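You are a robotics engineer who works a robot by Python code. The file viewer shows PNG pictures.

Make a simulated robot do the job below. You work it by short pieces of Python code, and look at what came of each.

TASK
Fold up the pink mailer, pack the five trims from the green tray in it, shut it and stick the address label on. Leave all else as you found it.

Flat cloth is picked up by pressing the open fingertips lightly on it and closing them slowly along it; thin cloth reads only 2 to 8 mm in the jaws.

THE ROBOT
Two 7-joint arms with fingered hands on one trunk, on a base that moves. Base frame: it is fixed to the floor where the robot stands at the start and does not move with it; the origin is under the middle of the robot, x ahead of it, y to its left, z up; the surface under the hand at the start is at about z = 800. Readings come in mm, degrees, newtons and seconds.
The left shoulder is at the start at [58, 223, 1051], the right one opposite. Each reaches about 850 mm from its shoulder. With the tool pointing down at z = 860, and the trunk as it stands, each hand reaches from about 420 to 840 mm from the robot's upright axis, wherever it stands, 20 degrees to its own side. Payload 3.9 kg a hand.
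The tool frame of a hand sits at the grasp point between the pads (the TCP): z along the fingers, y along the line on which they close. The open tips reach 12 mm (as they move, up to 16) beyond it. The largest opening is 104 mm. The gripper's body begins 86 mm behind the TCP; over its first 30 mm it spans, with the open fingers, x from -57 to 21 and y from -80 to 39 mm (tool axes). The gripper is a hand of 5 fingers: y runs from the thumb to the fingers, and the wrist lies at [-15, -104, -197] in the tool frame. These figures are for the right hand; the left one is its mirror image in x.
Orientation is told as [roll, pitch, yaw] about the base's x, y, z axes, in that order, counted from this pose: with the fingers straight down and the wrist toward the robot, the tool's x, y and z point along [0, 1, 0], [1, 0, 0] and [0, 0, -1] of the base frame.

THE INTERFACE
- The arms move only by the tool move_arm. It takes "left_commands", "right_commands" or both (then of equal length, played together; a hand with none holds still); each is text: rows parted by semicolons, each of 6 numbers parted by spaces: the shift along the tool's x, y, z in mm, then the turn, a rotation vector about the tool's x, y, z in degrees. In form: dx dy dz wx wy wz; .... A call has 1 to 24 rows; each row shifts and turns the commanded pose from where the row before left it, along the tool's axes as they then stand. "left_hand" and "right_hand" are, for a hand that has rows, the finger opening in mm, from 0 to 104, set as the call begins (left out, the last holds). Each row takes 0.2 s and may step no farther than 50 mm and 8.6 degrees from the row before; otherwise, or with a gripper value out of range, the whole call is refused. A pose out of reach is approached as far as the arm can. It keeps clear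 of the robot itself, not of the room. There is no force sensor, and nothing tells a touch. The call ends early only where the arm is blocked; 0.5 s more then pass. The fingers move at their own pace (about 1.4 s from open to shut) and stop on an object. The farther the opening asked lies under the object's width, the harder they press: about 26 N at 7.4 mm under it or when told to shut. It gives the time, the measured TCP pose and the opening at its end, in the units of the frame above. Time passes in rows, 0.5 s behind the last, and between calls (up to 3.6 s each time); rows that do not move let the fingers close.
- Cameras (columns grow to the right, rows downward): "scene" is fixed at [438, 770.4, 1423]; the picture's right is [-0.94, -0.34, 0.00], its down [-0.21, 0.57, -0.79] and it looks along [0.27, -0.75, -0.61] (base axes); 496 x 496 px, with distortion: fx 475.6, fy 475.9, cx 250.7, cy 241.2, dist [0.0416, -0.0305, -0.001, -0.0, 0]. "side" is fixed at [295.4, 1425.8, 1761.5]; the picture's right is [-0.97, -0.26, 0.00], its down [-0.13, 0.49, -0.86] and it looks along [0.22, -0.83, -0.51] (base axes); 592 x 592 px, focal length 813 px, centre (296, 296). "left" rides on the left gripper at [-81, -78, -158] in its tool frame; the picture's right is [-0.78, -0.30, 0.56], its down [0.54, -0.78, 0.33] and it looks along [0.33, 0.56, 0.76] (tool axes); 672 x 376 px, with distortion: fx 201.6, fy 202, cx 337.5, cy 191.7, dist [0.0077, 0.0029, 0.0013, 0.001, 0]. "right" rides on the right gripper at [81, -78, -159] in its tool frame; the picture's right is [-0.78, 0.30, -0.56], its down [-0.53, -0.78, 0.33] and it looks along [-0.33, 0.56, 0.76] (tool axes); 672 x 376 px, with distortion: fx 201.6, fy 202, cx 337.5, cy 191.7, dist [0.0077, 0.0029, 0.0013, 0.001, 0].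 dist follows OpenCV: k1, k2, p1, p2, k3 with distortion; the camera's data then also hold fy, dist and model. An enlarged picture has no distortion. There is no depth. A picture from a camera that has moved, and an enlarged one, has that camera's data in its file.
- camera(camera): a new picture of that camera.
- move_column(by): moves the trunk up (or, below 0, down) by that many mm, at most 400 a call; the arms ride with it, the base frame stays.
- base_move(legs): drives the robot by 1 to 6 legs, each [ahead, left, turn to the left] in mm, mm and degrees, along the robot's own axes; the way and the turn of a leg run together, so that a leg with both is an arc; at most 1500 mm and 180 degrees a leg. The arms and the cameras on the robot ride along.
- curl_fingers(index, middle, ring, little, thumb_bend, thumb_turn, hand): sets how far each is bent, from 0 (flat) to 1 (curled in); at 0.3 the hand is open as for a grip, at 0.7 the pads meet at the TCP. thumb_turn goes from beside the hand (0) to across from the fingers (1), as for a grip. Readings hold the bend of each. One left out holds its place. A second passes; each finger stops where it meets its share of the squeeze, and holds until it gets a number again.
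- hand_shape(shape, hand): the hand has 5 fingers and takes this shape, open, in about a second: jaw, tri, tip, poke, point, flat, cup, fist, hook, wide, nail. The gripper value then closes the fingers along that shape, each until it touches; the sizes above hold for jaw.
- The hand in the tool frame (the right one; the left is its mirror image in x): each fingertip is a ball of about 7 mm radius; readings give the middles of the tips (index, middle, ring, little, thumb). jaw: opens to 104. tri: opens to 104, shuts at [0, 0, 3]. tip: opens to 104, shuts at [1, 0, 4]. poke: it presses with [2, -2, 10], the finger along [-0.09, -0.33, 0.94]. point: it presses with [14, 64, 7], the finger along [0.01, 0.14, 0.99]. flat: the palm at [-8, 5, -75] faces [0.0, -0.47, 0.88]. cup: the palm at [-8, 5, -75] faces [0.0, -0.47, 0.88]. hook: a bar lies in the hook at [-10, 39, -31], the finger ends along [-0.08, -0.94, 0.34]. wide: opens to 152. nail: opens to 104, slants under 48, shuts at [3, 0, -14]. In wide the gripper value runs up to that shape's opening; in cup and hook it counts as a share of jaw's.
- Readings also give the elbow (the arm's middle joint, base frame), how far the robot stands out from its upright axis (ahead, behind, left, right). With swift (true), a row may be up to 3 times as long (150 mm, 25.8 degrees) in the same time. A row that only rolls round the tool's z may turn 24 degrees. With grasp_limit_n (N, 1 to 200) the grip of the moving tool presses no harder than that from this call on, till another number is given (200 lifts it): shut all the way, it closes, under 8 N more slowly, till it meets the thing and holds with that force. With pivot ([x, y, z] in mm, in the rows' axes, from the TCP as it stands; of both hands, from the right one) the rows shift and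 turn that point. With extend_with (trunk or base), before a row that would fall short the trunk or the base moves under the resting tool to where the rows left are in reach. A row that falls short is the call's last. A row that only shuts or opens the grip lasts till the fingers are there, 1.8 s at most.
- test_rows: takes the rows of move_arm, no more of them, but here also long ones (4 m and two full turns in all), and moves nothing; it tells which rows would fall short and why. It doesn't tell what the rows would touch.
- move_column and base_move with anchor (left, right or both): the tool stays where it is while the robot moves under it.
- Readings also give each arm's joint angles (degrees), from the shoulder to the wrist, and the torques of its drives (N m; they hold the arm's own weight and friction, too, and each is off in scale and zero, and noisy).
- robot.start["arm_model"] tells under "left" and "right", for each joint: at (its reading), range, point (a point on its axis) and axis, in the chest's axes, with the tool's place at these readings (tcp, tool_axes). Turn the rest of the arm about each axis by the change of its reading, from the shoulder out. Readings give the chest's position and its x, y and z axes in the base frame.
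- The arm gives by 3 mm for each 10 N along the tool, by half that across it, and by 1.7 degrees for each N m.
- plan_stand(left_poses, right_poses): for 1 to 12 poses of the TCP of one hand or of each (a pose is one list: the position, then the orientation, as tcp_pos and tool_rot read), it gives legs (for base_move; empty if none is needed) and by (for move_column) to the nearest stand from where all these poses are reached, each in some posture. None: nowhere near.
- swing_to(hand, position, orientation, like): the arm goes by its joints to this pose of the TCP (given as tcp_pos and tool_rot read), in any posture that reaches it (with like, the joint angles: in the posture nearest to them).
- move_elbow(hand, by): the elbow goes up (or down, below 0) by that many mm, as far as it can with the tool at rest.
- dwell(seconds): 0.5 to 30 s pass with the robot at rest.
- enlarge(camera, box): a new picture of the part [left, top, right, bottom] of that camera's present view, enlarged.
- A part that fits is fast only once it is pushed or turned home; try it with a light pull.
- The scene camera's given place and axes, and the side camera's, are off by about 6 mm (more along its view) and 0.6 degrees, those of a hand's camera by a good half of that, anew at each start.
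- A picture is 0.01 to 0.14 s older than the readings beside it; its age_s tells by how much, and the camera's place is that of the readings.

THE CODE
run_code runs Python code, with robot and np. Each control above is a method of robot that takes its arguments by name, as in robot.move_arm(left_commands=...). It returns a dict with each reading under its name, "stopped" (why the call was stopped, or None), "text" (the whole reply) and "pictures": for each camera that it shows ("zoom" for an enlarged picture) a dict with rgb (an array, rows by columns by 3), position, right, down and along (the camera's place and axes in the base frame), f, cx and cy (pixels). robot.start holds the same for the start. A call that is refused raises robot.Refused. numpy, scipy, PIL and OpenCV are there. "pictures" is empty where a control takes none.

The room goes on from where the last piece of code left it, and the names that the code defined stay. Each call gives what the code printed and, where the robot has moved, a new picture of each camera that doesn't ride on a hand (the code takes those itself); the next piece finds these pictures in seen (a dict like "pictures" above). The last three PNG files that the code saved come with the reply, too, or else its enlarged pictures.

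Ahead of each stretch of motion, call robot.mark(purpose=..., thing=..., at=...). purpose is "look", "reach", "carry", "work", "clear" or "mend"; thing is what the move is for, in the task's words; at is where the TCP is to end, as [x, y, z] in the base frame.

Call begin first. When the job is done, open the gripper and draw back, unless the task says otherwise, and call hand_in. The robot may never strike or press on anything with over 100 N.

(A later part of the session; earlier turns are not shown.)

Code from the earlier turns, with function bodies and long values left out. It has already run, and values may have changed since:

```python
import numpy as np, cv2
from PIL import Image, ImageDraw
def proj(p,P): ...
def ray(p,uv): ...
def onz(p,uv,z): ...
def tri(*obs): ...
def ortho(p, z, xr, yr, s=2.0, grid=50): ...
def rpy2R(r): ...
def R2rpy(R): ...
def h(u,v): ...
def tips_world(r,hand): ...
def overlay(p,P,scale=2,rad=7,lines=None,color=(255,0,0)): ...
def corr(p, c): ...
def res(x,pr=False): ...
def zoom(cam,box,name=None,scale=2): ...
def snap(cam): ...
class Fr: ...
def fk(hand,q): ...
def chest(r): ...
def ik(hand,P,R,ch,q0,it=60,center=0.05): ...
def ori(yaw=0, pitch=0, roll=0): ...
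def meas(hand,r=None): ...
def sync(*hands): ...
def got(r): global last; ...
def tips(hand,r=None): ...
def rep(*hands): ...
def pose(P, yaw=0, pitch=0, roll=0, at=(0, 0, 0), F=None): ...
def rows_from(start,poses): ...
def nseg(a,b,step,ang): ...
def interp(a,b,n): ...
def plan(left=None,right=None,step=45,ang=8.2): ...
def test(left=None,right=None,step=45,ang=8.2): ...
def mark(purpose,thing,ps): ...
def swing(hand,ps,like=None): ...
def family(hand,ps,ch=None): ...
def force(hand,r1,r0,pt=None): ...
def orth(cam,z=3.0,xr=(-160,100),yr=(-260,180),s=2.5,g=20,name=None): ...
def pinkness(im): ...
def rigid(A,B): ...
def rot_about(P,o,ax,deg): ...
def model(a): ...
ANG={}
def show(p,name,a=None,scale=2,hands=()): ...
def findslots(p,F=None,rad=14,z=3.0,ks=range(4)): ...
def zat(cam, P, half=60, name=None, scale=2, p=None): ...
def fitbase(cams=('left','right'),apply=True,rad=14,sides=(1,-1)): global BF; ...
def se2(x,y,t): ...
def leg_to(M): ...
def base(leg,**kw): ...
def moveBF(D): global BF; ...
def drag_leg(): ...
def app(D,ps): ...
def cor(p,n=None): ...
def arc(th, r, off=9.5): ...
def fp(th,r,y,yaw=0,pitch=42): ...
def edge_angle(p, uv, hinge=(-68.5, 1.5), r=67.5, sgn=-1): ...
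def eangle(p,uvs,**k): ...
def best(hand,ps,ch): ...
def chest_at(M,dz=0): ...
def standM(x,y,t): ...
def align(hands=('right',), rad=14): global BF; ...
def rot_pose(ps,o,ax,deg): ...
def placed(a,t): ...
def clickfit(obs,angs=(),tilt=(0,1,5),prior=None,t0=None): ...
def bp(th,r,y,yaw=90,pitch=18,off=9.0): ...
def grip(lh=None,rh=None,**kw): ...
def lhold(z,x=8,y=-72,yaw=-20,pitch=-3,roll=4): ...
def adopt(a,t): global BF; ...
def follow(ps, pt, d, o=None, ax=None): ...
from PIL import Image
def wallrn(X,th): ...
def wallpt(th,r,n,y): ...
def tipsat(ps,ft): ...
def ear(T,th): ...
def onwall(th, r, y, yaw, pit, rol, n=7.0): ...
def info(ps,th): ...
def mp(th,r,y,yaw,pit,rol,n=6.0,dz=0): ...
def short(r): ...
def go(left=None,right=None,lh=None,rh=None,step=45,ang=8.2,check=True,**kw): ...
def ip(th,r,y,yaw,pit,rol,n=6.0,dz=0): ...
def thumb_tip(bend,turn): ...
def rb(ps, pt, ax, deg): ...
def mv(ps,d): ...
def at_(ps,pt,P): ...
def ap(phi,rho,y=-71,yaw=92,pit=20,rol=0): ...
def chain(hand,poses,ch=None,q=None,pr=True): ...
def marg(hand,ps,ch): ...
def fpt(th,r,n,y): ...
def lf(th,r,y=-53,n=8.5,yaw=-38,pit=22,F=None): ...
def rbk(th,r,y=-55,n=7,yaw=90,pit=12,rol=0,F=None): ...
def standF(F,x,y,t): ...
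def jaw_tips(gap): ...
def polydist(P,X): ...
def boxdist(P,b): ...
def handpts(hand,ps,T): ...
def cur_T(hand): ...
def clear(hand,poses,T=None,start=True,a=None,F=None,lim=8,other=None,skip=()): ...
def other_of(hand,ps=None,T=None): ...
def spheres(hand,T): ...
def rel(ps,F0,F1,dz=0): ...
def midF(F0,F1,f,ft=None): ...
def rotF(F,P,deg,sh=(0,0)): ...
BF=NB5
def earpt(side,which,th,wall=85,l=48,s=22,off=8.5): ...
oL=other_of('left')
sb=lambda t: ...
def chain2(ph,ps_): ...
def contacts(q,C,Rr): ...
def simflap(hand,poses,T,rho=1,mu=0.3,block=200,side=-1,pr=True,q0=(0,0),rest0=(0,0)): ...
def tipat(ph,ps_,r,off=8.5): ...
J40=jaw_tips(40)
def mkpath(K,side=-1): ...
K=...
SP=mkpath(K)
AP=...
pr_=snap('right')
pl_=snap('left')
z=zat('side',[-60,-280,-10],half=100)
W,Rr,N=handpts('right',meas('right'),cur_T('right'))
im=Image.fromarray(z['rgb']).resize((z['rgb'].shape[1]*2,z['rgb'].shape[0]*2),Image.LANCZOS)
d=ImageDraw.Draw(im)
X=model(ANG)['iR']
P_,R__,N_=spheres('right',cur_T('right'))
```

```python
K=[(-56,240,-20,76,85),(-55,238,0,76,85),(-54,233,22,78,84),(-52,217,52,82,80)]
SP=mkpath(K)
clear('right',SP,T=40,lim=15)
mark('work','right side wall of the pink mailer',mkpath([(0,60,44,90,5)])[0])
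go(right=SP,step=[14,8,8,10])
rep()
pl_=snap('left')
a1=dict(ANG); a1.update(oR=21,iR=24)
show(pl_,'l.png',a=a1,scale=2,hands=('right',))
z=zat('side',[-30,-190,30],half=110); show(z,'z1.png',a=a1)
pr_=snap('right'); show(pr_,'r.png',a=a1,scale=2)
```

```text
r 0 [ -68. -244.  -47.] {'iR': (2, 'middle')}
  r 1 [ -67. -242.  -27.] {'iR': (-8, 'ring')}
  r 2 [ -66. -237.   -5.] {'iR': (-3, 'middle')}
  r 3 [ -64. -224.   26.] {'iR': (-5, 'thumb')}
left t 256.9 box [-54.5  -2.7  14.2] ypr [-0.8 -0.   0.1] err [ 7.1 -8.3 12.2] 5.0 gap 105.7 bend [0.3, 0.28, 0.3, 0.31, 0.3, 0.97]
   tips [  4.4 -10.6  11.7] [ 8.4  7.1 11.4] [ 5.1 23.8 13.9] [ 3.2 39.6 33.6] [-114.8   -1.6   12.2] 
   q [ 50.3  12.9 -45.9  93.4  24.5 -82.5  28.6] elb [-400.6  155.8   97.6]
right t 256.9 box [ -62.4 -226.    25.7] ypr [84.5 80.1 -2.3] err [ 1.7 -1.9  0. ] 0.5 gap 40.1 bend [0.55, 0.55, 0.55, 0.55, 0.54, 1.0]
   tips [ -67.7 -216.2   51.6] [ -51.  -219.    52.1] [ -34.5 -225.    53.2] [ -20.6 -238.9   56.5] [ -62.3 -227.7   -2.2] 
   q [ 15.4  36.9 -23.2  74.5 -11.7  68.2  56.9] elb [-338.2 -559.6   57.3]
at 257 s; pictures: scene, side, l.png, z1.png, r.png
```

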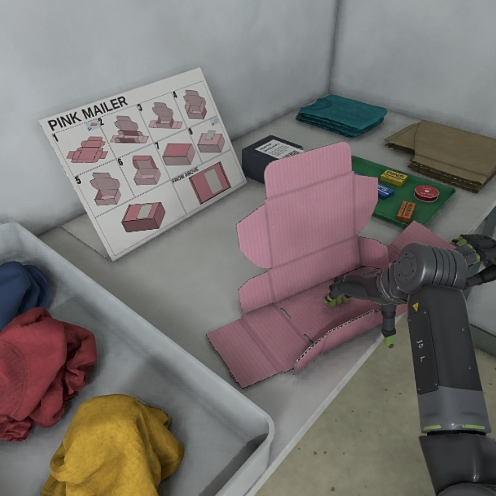

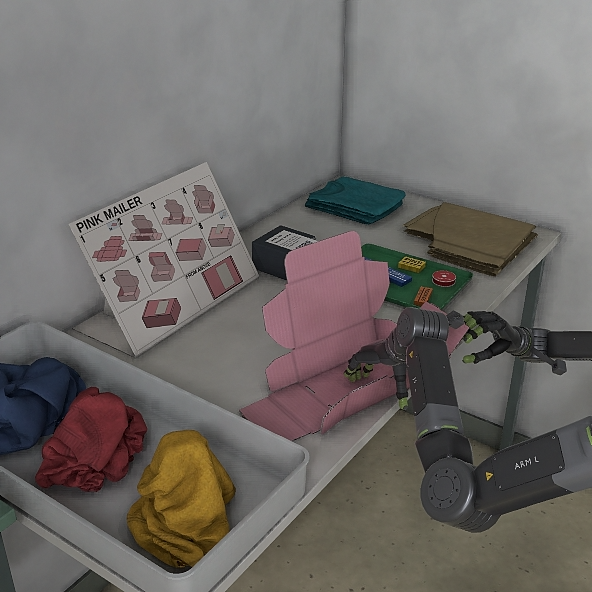

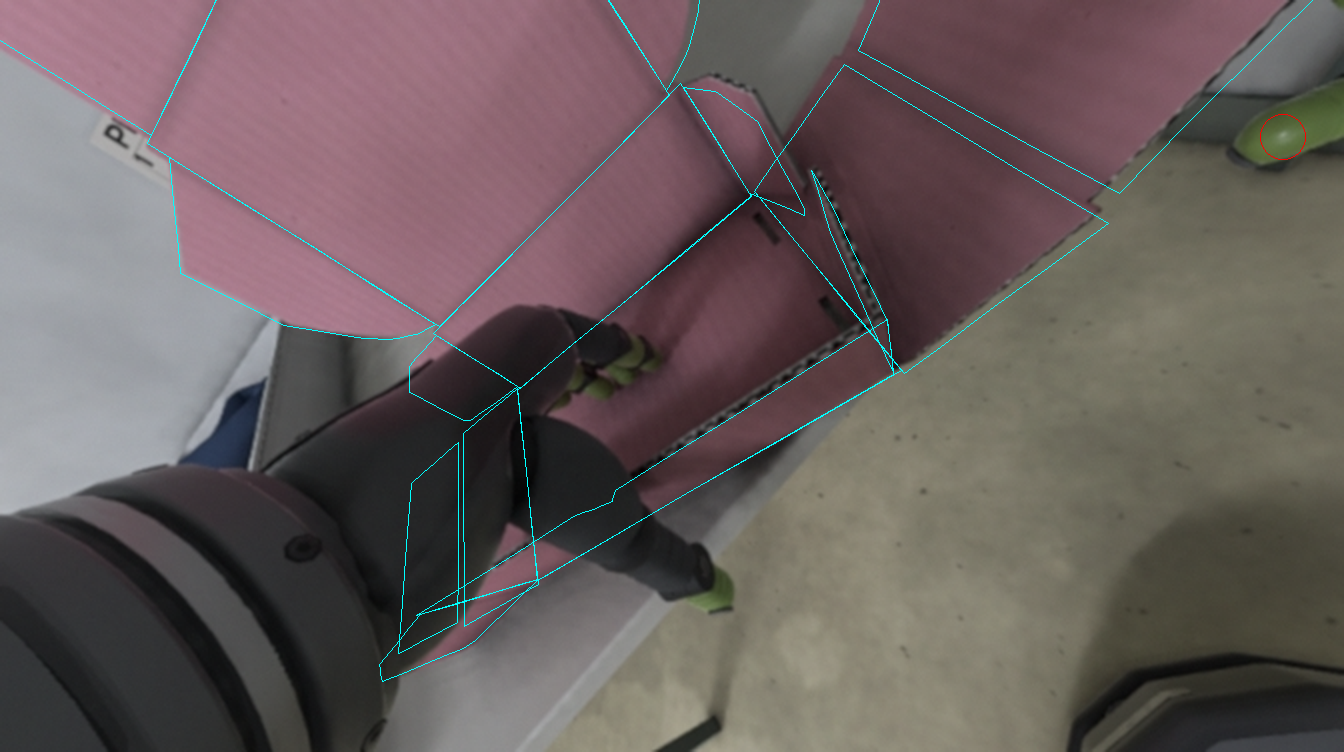

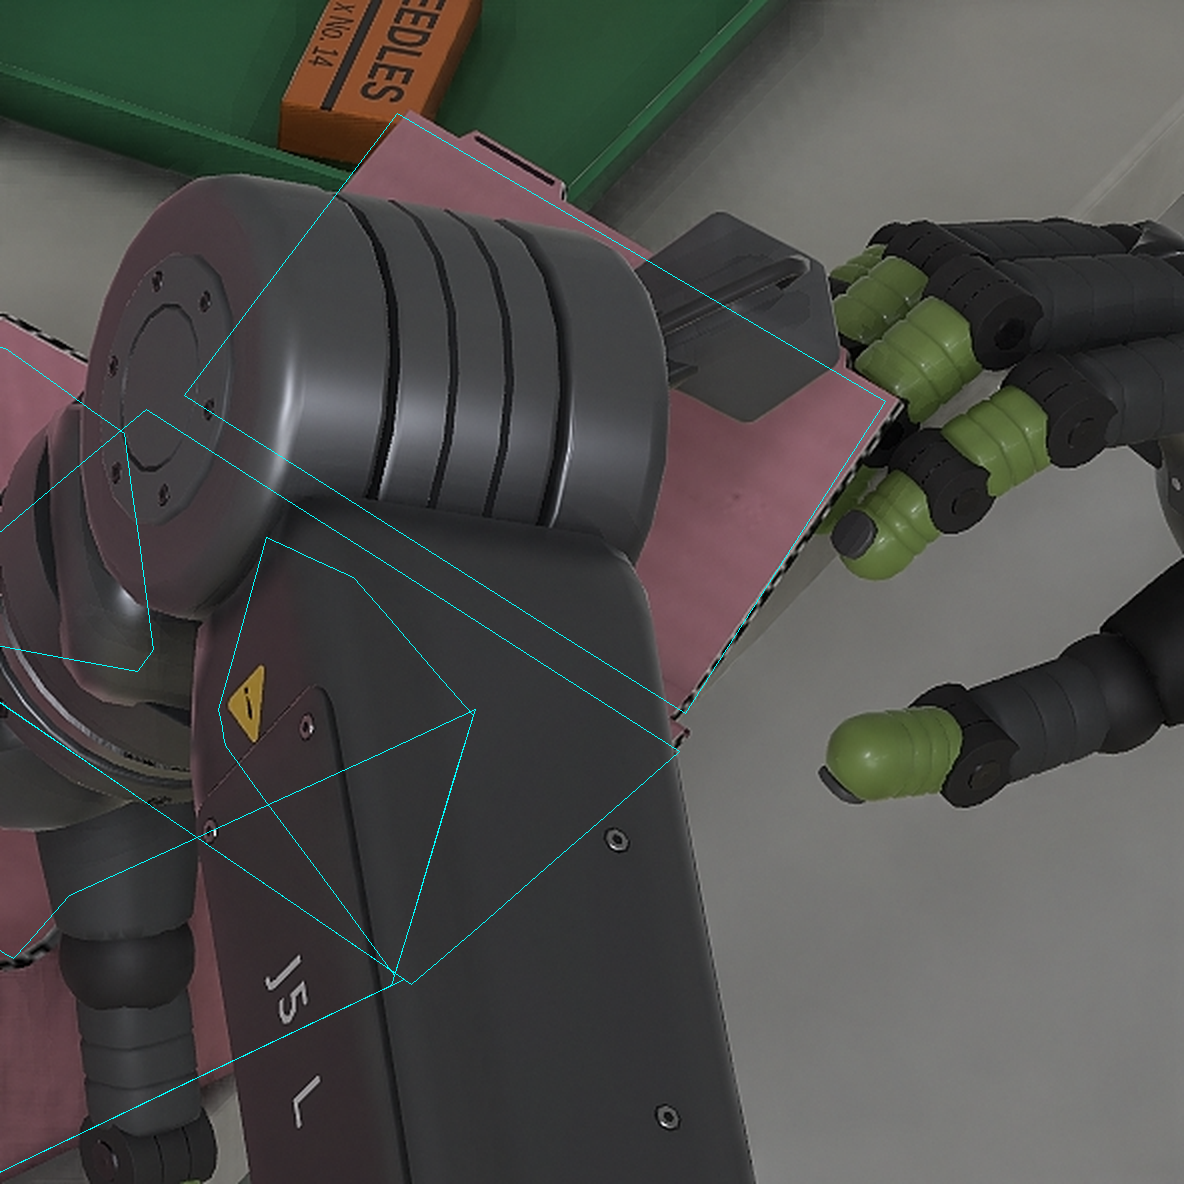

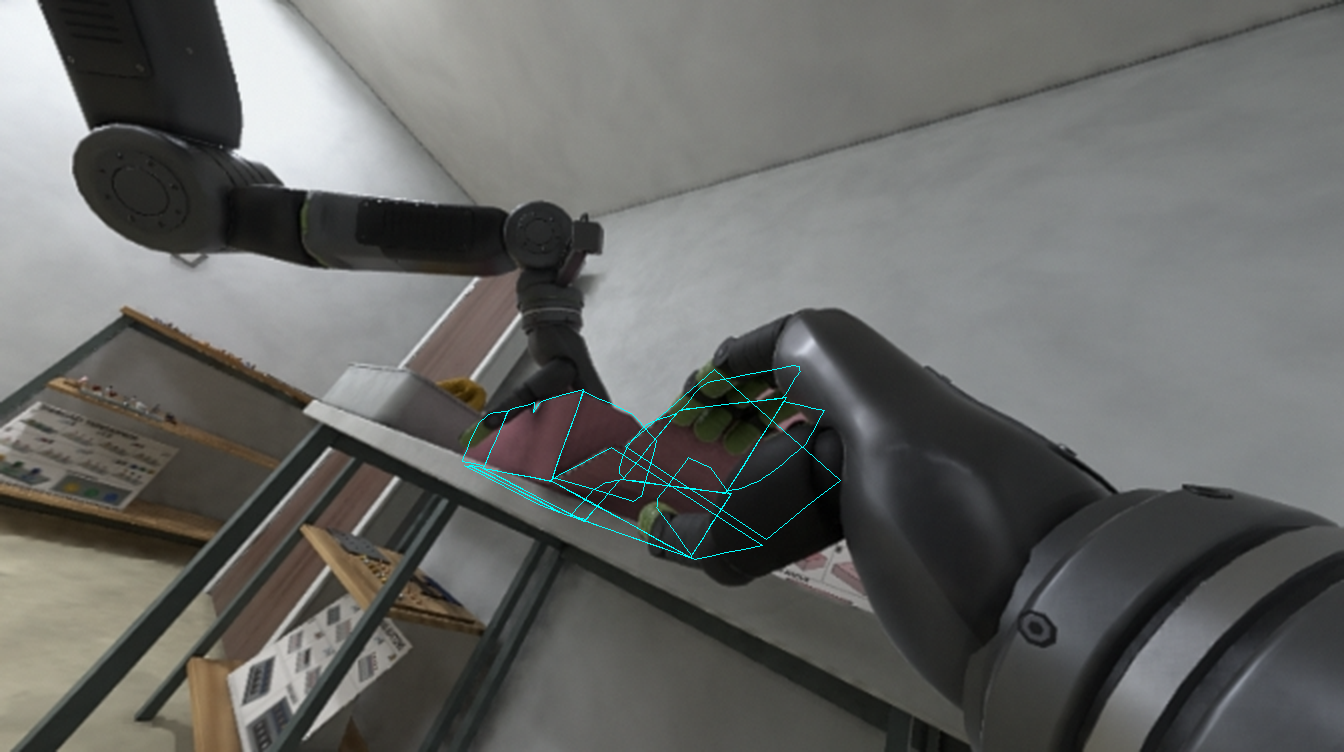

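```python
z2=zat('left',[-66,-170,30],half=70); 
KA=[((44,27,52),-36,90,74),((64,34,52),-26,90,64),((83,43,51),-16,90,52),((90,68,45),-10,90,40),((91,96,38),-6,90,30),((91,120,41),-2,90,16),((90,134,48),0,90,5)]
K2=[(x,*tipat(*a_),yw,p_) for a_,x,yw,p_ in KA]
print(np.round(K2))
SP2=mkpath(K2)
for rho in(1,1.2,1.5):
    for mu,blk in((0.3,92),(0.3,200),(0.8,200)): simflap('right',[SP[-1]]+SP2,J40,rho,mu,blk,q0=(24,17))
cur=True
for s,(a_,*_) in zip(SP2,KA):
    a2=dict(ANG); a2.update(oR=a_[0],iR=a_[1],eFR=90,eBR=90)
    clear('right',[s],T=40,a=a2,start=cur,lim=15,other=other_of('left'),skip=('iR',)); cur=s
    W,Rr,N=handpts('left',meas('left'),cur_T('left')); d_=polydist(BF.l(W),model(a2)['iR'])-Rr; print('    left to iR',d_.min().round(),N[d_.argmin()])
```

```text
[[-36. 184. 101.  90.  74.]
 [-26. 139. 122.  90.  64.]
 [-16.  91. 122.  90.  52.]
 [-10.  65. 100.  90.  40.]
 [ -6.  62.  78.  90.  30.]
 [ -2.  61.  59.  90.  16.]
 [  0.  61.  45.  90.   5.]]
rho 1 mu 0.3 blk 92  43/ 30 r 52 i0   |  62/ 39 r 54 i0   |  80/ 49 r 54 i0   |  94/ 61 r 42 i0 T |  93/ 94 r 37 i0 T |  91/119 r 41 m0 T |  89/134 r 49 m0 T
rho 1 mu 0.3 blk 200  43/ 30 r 52 i0   |  62/ 39 r 54 i0   |  80/ 49 r 54 i0   |  97/ 56 r 39 i0 T |  96/ 91 r 34 i0 T |  91/119 r 41 m0 T |  89/134 r 49 m0 T
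rho 1 mu 0.8 blk 200  44/ 28 r 52 i0   |  63/ 36 r 53 i0   |  81/ 47 r 53 i0   |  97/ 56 r 40 i0 T |  95/ 92 r 34 i0 T |  92/119 r 40 m0 T |  89/134 r 49 m0 T
rho 1.2 mu 0.3 blk 92  45/ 26 r 52 i0   |  65/ 32 r 52 i0   |  86/ 38 r 50 i0   |  94/ 61 r 42 i0 T |  93/ 94 r 37 i0 T |  91/119 r 41 m0 T |  89/134 r 49 m0 T
rho 1.2 mu 0.3 blk 200  45/ 26 r 52 i0   |  65/ 32 r 52 i0   |  86/ 38 r 50 i0   | 103/ 43 r 35 i0   | 123/ 20 r 12 i0   | 136/  6 r -2 i0   | 142/  0 r  3 m1 T
rho 1.2 mu 0.8 blk 200  46/ 25 r 51 i0   |  66/ 30 r 51 i0   |  85/ 39 r 50 i0   |  97/ 56 r 40 i0 T |  95/ 91 r 34 i0 T |  95/119 r 37 m0   |  89/134 r 49 m0 T
rho 1.5 mu 0.3 blk 92  47/ 21 r 51 i0   |  68/ 26 r 51 i0   |  90/ 29 r 48 i0   |  94/ 61 r 42 i0 T |  93/ 94 r 37 i0 T |  92/119 r 40 m0 T |  89/134 r 49 m0 T
rho 1.5 mu 0.3 blk 200  47/ 21 r 51 i0   |  68/ 26 r 51 i0   |  90/ 29 r 48 i0   | 109/ 27 r 32 i0   | 124/ 14 r 13 i0   | 136/  5 r -2 i0   | 142/  0 r  3 m1 T
rho 1.5 mu 0.8 blk 200  48/ 20 r 51 i0   |  69/ 24 r 50 i0   |  90/ 29 r 48 i0   |  97/ 55 r 40 i0 T |  95/ 91 r 34 i0 T |  97/118 r 34 m0   |  90/133 r 48 m0  
  r 0 [ -47. -196.   75.] {}
    left to iR 113.0 cam
  r 0 [ -37. -155.   99.] {}
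    left to iR 73.0 cam
  r 0 [ -27. -111.  102.] {'oR': (5, 'thumb')}
    left to iR 50.0 palm
  r 0 [-21. -88.  85.] {'eFR': (-5, 'thumb'), 'oR': (-8, 'thumb')}
    left to iR 11.0 palm
  r 0 [-17. -88.  67.] {'eFR': (-4, 'thumb'), 'oR': (-6, 'thumb')}
    left to iR 9.0 index
  r 0 [-13. -88.  55.] {'eFR': (-1, 'thumb'), 'oR': (-3, 'thumb')}
    left to iR 21.0 index
  r 0 [-11. -88.  46.] {'eFR': (2, 'thumb'), 'oR': (-1, 'thumb'), 'other': (14, 'middle')}
    left to iR 33.0 index
at 257 s; pictures: 929_zoom.png
```

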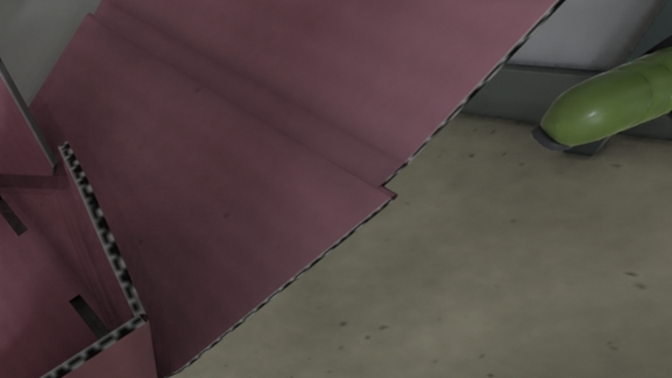

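```python
S3=mkpath([(-39,208,70,88,78),(-33,184,101,90,73),(-26,139,122,90,62),(-18,97,122,90,50)])
clear('right',S3[:2],T=40,lim=20,skip=('iR','oR'))
go(right=S3,step=11)
rep()
pl_=snap('left')
a1=dict(ANG); a1.update(oR=84,iR=36,eFR=86,eBR=86)
show(pl_,'l.png',a=a1,scale=2,hands=('right',))
z=zat('side',[0,-110,70],half=110); show(z,'z1.png',a=a1)
pr_=snap('right'); show(pr_,'r.png',a=a1,scale=2)
```

```text
r 0 [ -50. -217.   44.] {'table': (19, 'palm')}
  r 1 [ -44. -196.   76.] {}
left t 260.7 box [-54.5  -2.6  14.3] ypr [-0.9  0.1  0.1] err [ 7.1 -8.2 12.3] 5.2 gap 105.9 bend [0.3, 0.28, 0.3, 0.31, 0.3, 0.97]
   tips [  4.4 -10.6  11.9] [ 8.3  7.  11.6] [ 5.1 23.8 14.2] [ 3.2 39.6 33.8] [-114.9   -1.4   12.2] 
   q [ 50.3  12.9 -45.9  93.5  24.5 -82.6  28.7] elb [-403.1  153.8   95.4]
right t 260.7 box [ -27.2 -120.6  105.2] ypr [89.8 50.2 -0.1] err [ 1.8 -2.9  1.7] 0.3 gap 39.9 bend [0.55, 0.55, 0.55, 0.55, 0.54, 1.0]
   tips [-33.5 -99.9 123.2] [ -16.5 -100.1  123.8] [   0.6 -103.   126.5] [  16.2 -111.8  135.2] [ -27.  -135.9   81.8] 
   q [ 49.3  46.6 -50.7  88.4 -35.8  39.9  95.5] elb [-220.5 -562.6  151.1]
at 261 s; pictures: scene, side, l.png, z1.png, r.png
```

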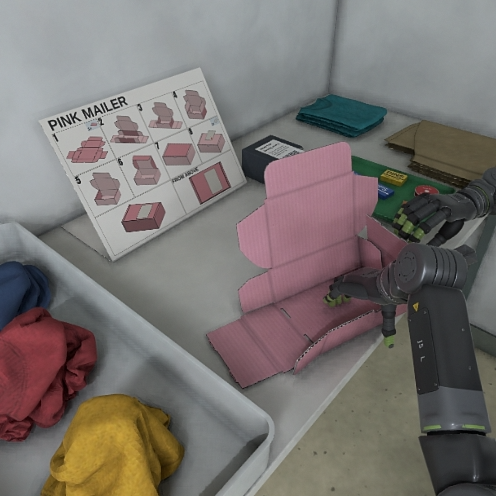

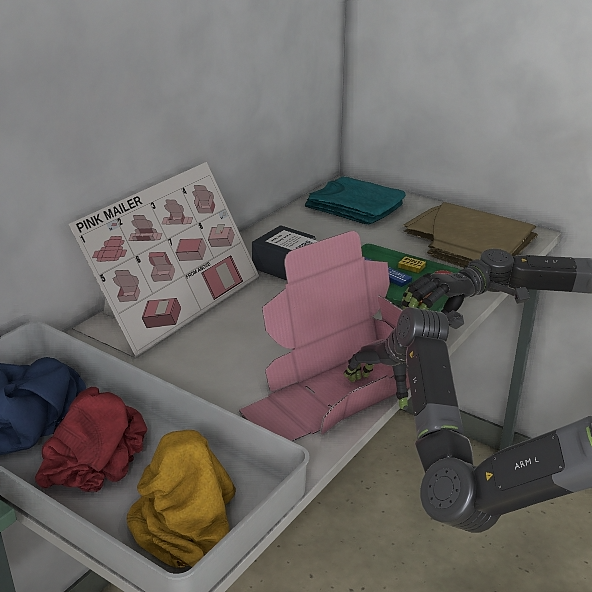

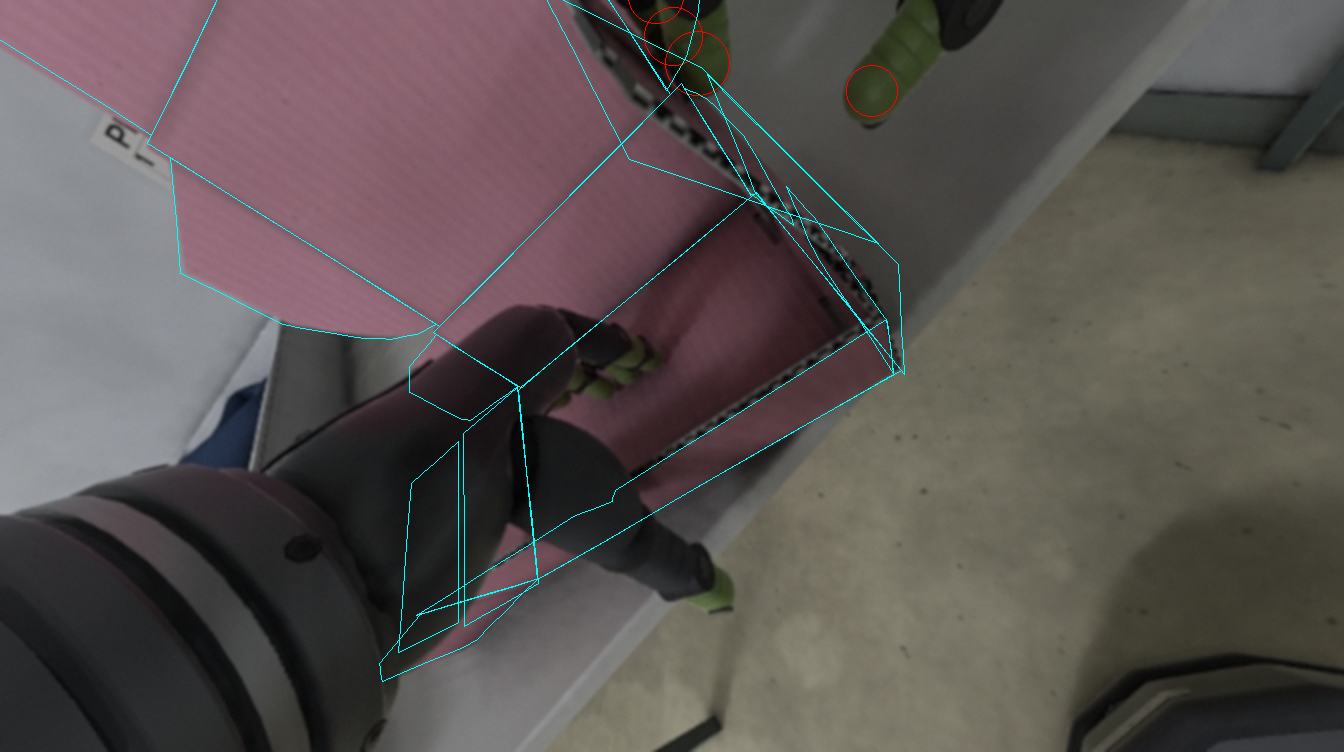

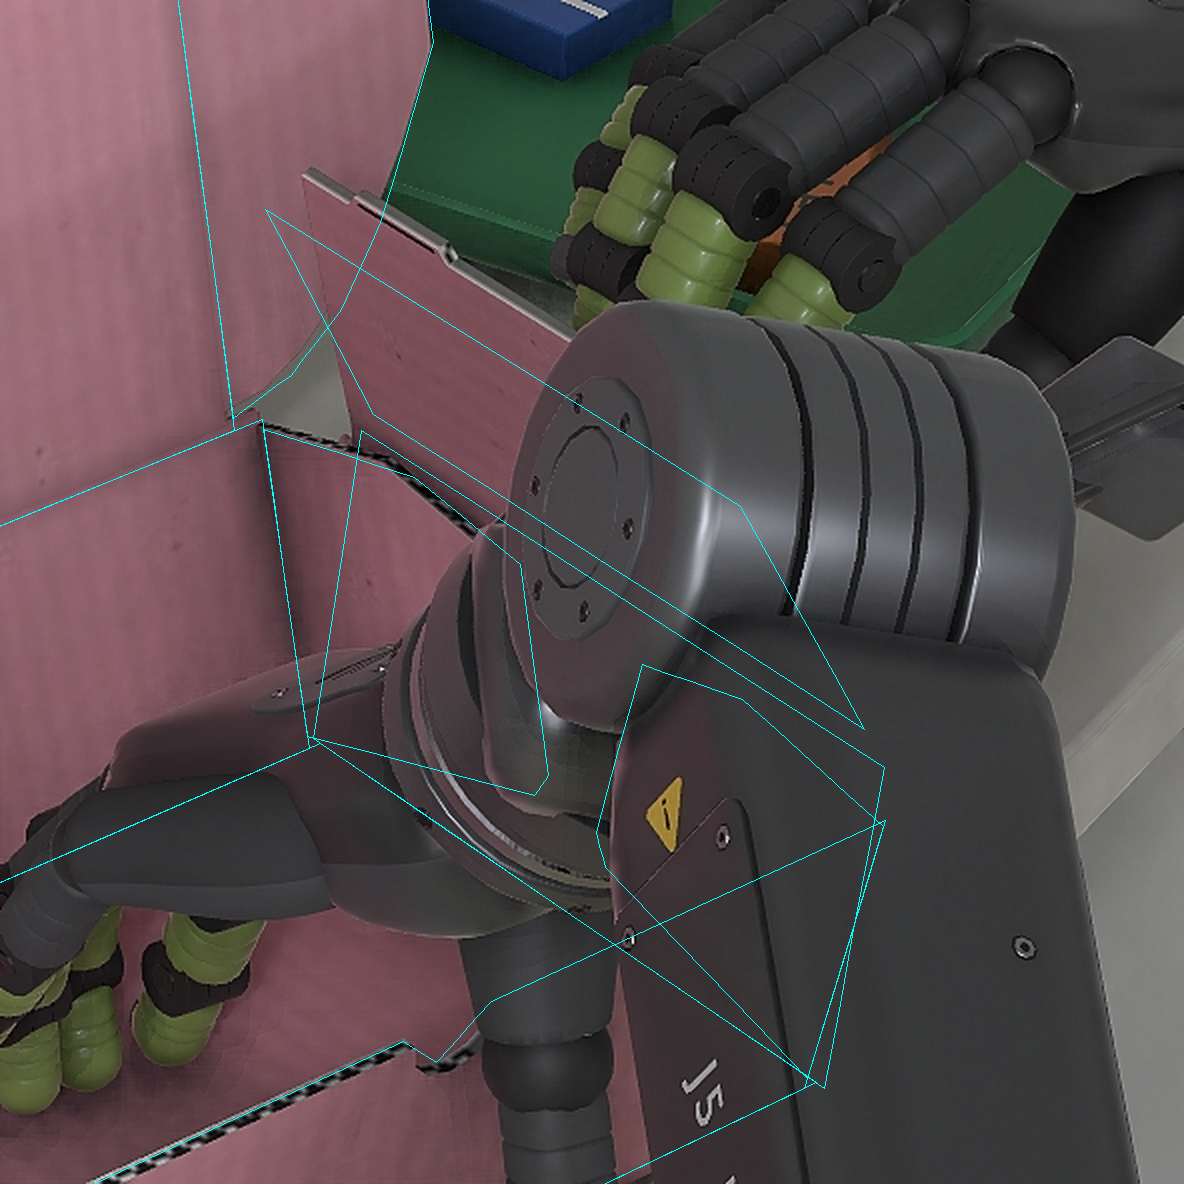

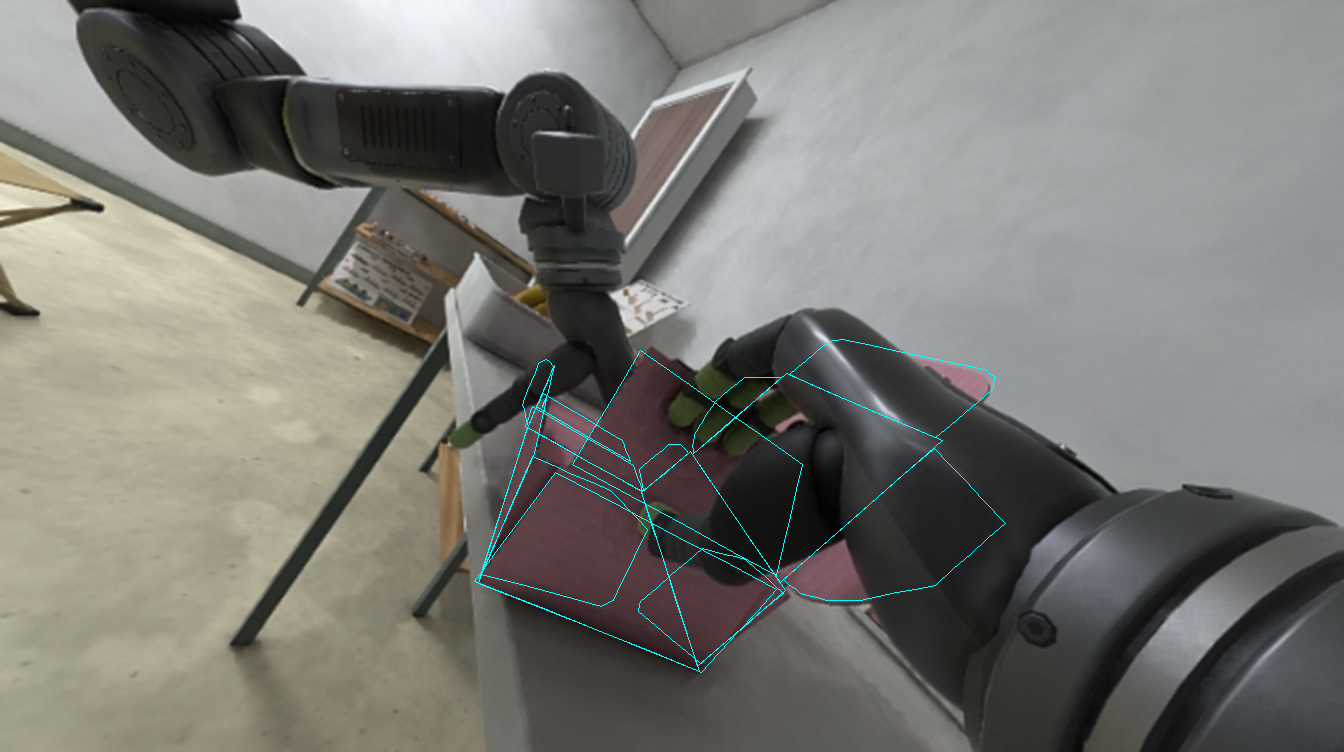

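```python
ANG.update(oR=89,iR=22,eFR=90,eBR=90)
KB=[((91,36,54),-16,90,42),((92,52,54),-14,90,30)]
K3=[(x-2,*(tipat(*a_)+np.array([-2,-1.5])),yw,p_) for a_,x,yw,p_ in KB]; print(np.round(K3))
S4=mkpath(K3); cur=True
for s,(a_,*_) in zip(S4,KB):
    a2=dict(ANG); a2.update(oR=a_[0],iR=a_[1])
    clear('right',[s],T=40,a=a2,start=s,lim=20,other=other_of('left')); cur=s
go(right=S4,step=6)
rep('right')
pl_=snap('left')
a1=dict(ANG); a1.update(oR=92,iR=52)
show(pl_,'l.png',a=a1,scale=2,hands=('right',))
z=zat('scene',[20,-100,70],half=90); show(z,'z1.png',a=a1)
pr_=snap('right'); show(pr_,'r.png',a=a1,scale=2)
```

```text
[[-18.  76. 122.  90.  42.]
 [-16.  61. 112.  90.  30.]]
  r 0 [-29. -99. 107.] {'eFR': (14, 'thumb'), 'oR': (11, 'thumb'), 'iR': (-4, 'index')}
  r 0 [-27. -87. 102.] {'eFR': (10, 'thumb'), 'oR': (8, 'thumb'), 'iR': (-3, 'index')}
right t 262.9 box [-25.2 -89.  103.8] ypr [90.  30.3 -0.2] err [ 1.8 -2.3  1.7] 0.4 gap 40.3 bend [0.54, 0.55, 0.55, 0.55, 0.54, 1.0]
   tips [-30.9 -62.5 114. ] [-14.6 -63.4 114.3] [  2.5 -65.1 117.9] [ 18.1 -70.4 129.1] [ -25.  -111.4   87. ] 
   q [ 73.1  45.3 -74.1  89.5 -56.4  35.6 124.9] elb [-169.4 -533.5  227. ]
at 263 s; pictures: scene, side, l.png, z1.png, r.png
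```

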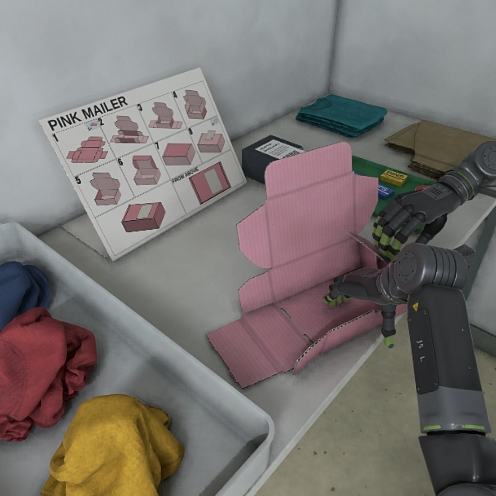

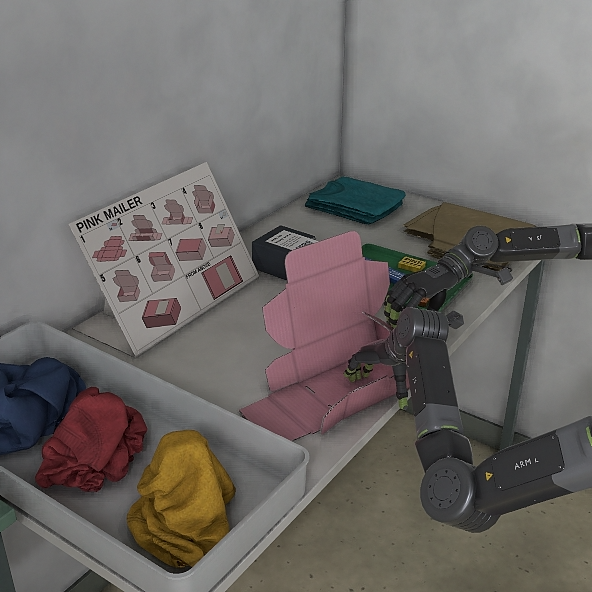

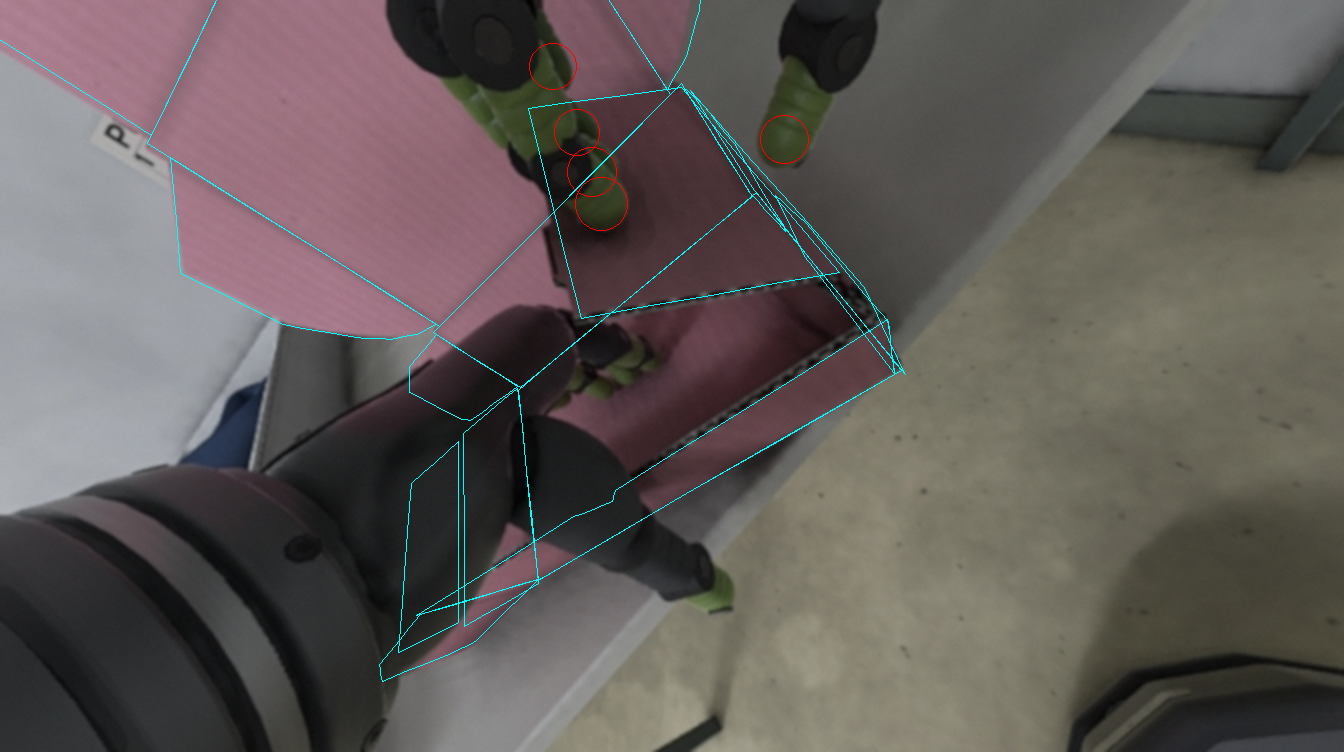

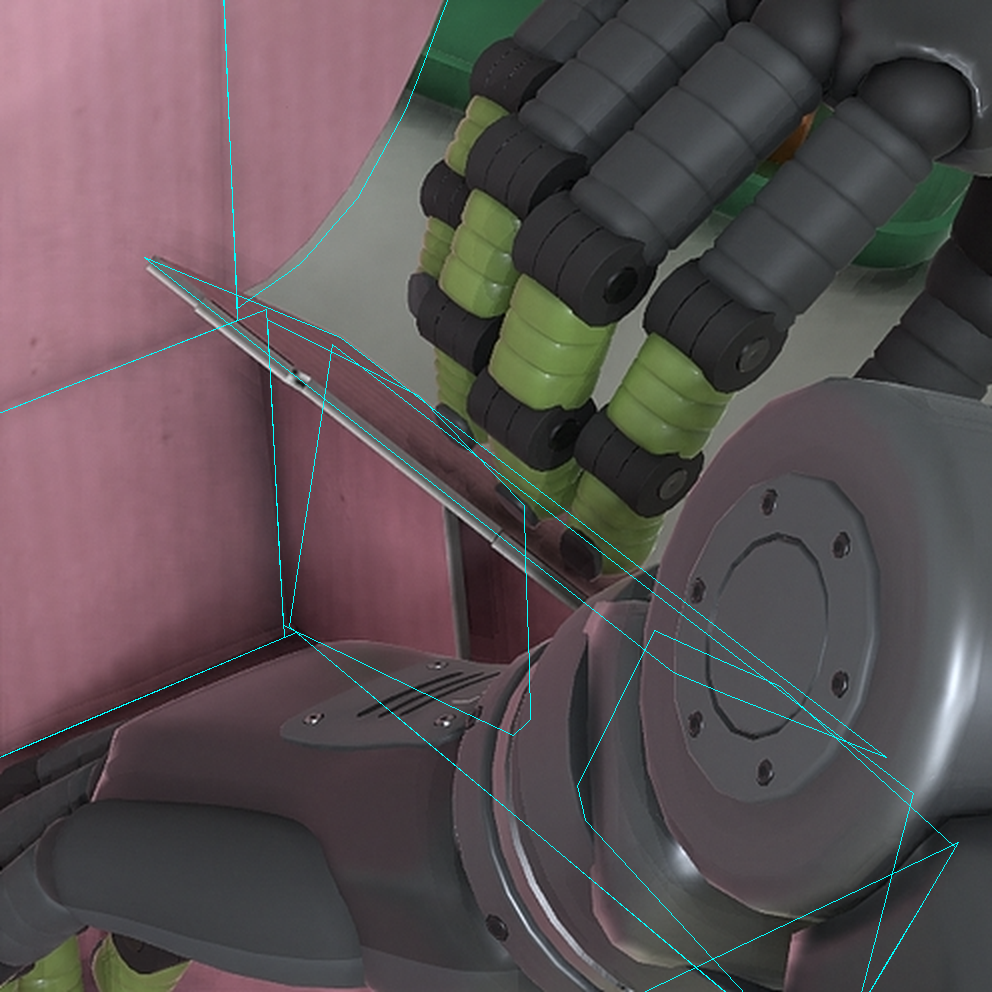

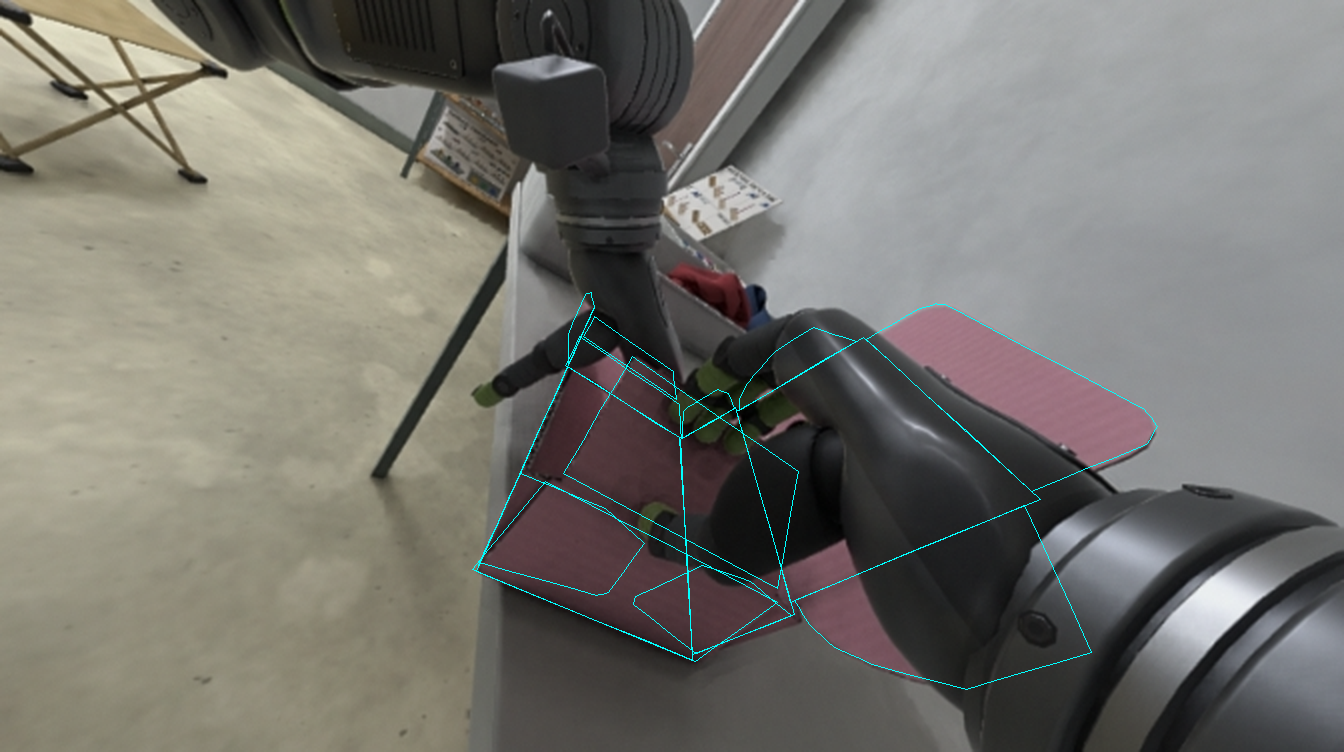

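```python
K4=[(-14,60,99,90,20),(-10,62,86,90,14),(-6,62,72,90,13)]
S5=mkpath(K4)
for rho in(1.5,2): simflap('right',[S4[-1]]+S5+mkpath([(-3,60,57,90,9),(-2,59,44,90,4)]),J40,rho,0.3,92,q0=(92,52),rest0=(42,1))
for s in S5: print(tipsat(s,J40)[[1,4]].round().tolist())
go(right=S5,step=6)
rep()
pl_=snap('left')
a1=dict(ANG); a1.update(oR=91,iR=102)
show(pl_,'l.png',a=a1,scale=2,hands=('right',))
z=zat('scene',[20,-90,60],half=90); show(z,'z1.png',a=a1)
pr_=snap('right'); show(pr_,'r.png',a=a1,scale=2)
```

```text
rho 1.5 mu 0.3 blk 92  92/ 68 r 48 i0   |  90/ 85 r 42 i0   |  89/105 r 41 i0 T |  91/121 r 44 i0 T |  91/133 r 49 m0 T
rho 2 mu 0.3 blk 92  92/ 67 r 47 i0   |  92/ 83 r 40 i0   |  92/103 r 38 i0   |  91/121 r 44 i0 T |  91/133 r 49 m0 T
[[-14.0, -60.0, 99.0], [-25.0, -113.0, 81.0]]
[[-10.0, -62.0, 86.0], [-21.0, -116.0, 73.0]]
[[-6.0, -62.0, 72.0], [-17.0, -117.0, 60.0]]
left t 264.8 box [-54.8  -3.   13.6] ypr [-0.9 -0.   0.1] err [ 6.8 -8.5 11.6] 5.1 gap 105.3 bend [0.3, 0.28, 0.3, 0.31, 0.3, 0.97]
   tips [  4.1 -10.9  11.1] [ 8.1  7.3 10.1] [ 4.8 23.4 13.3] [ 3.  39.2 33. ] [-115.2   -1.7   11.6] 
   q [ 50.4  12.9 -45.9  93.4  24.5 -82.7  28.6] elb [-399.3  153.3   94.9]
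right t 264.8 box [-18.2 -90.4  80.2] ypr [90.3 14.3 -0.4] err [-1.2 -0.8 10.5] 1.4 gap 41.2 bend [0.55, 0.55, 0.55, 0.55, 0.54, 1.0]
   tips [-24.3 -63.7  83.5] [ -7.4 -62.5  84.9] [  9.4 -63.5  87.2] [ 25.  -65.4  99.5] [ -17.8 -116.6   70.2] 
   q [ 83.2  40.2 -83.9  85.1 -69.1  43.4 139.9] elb [-150.7 -501.5  262.2]
at 265 s; pictures: scene, side, l.png, z1.png, r.png
```

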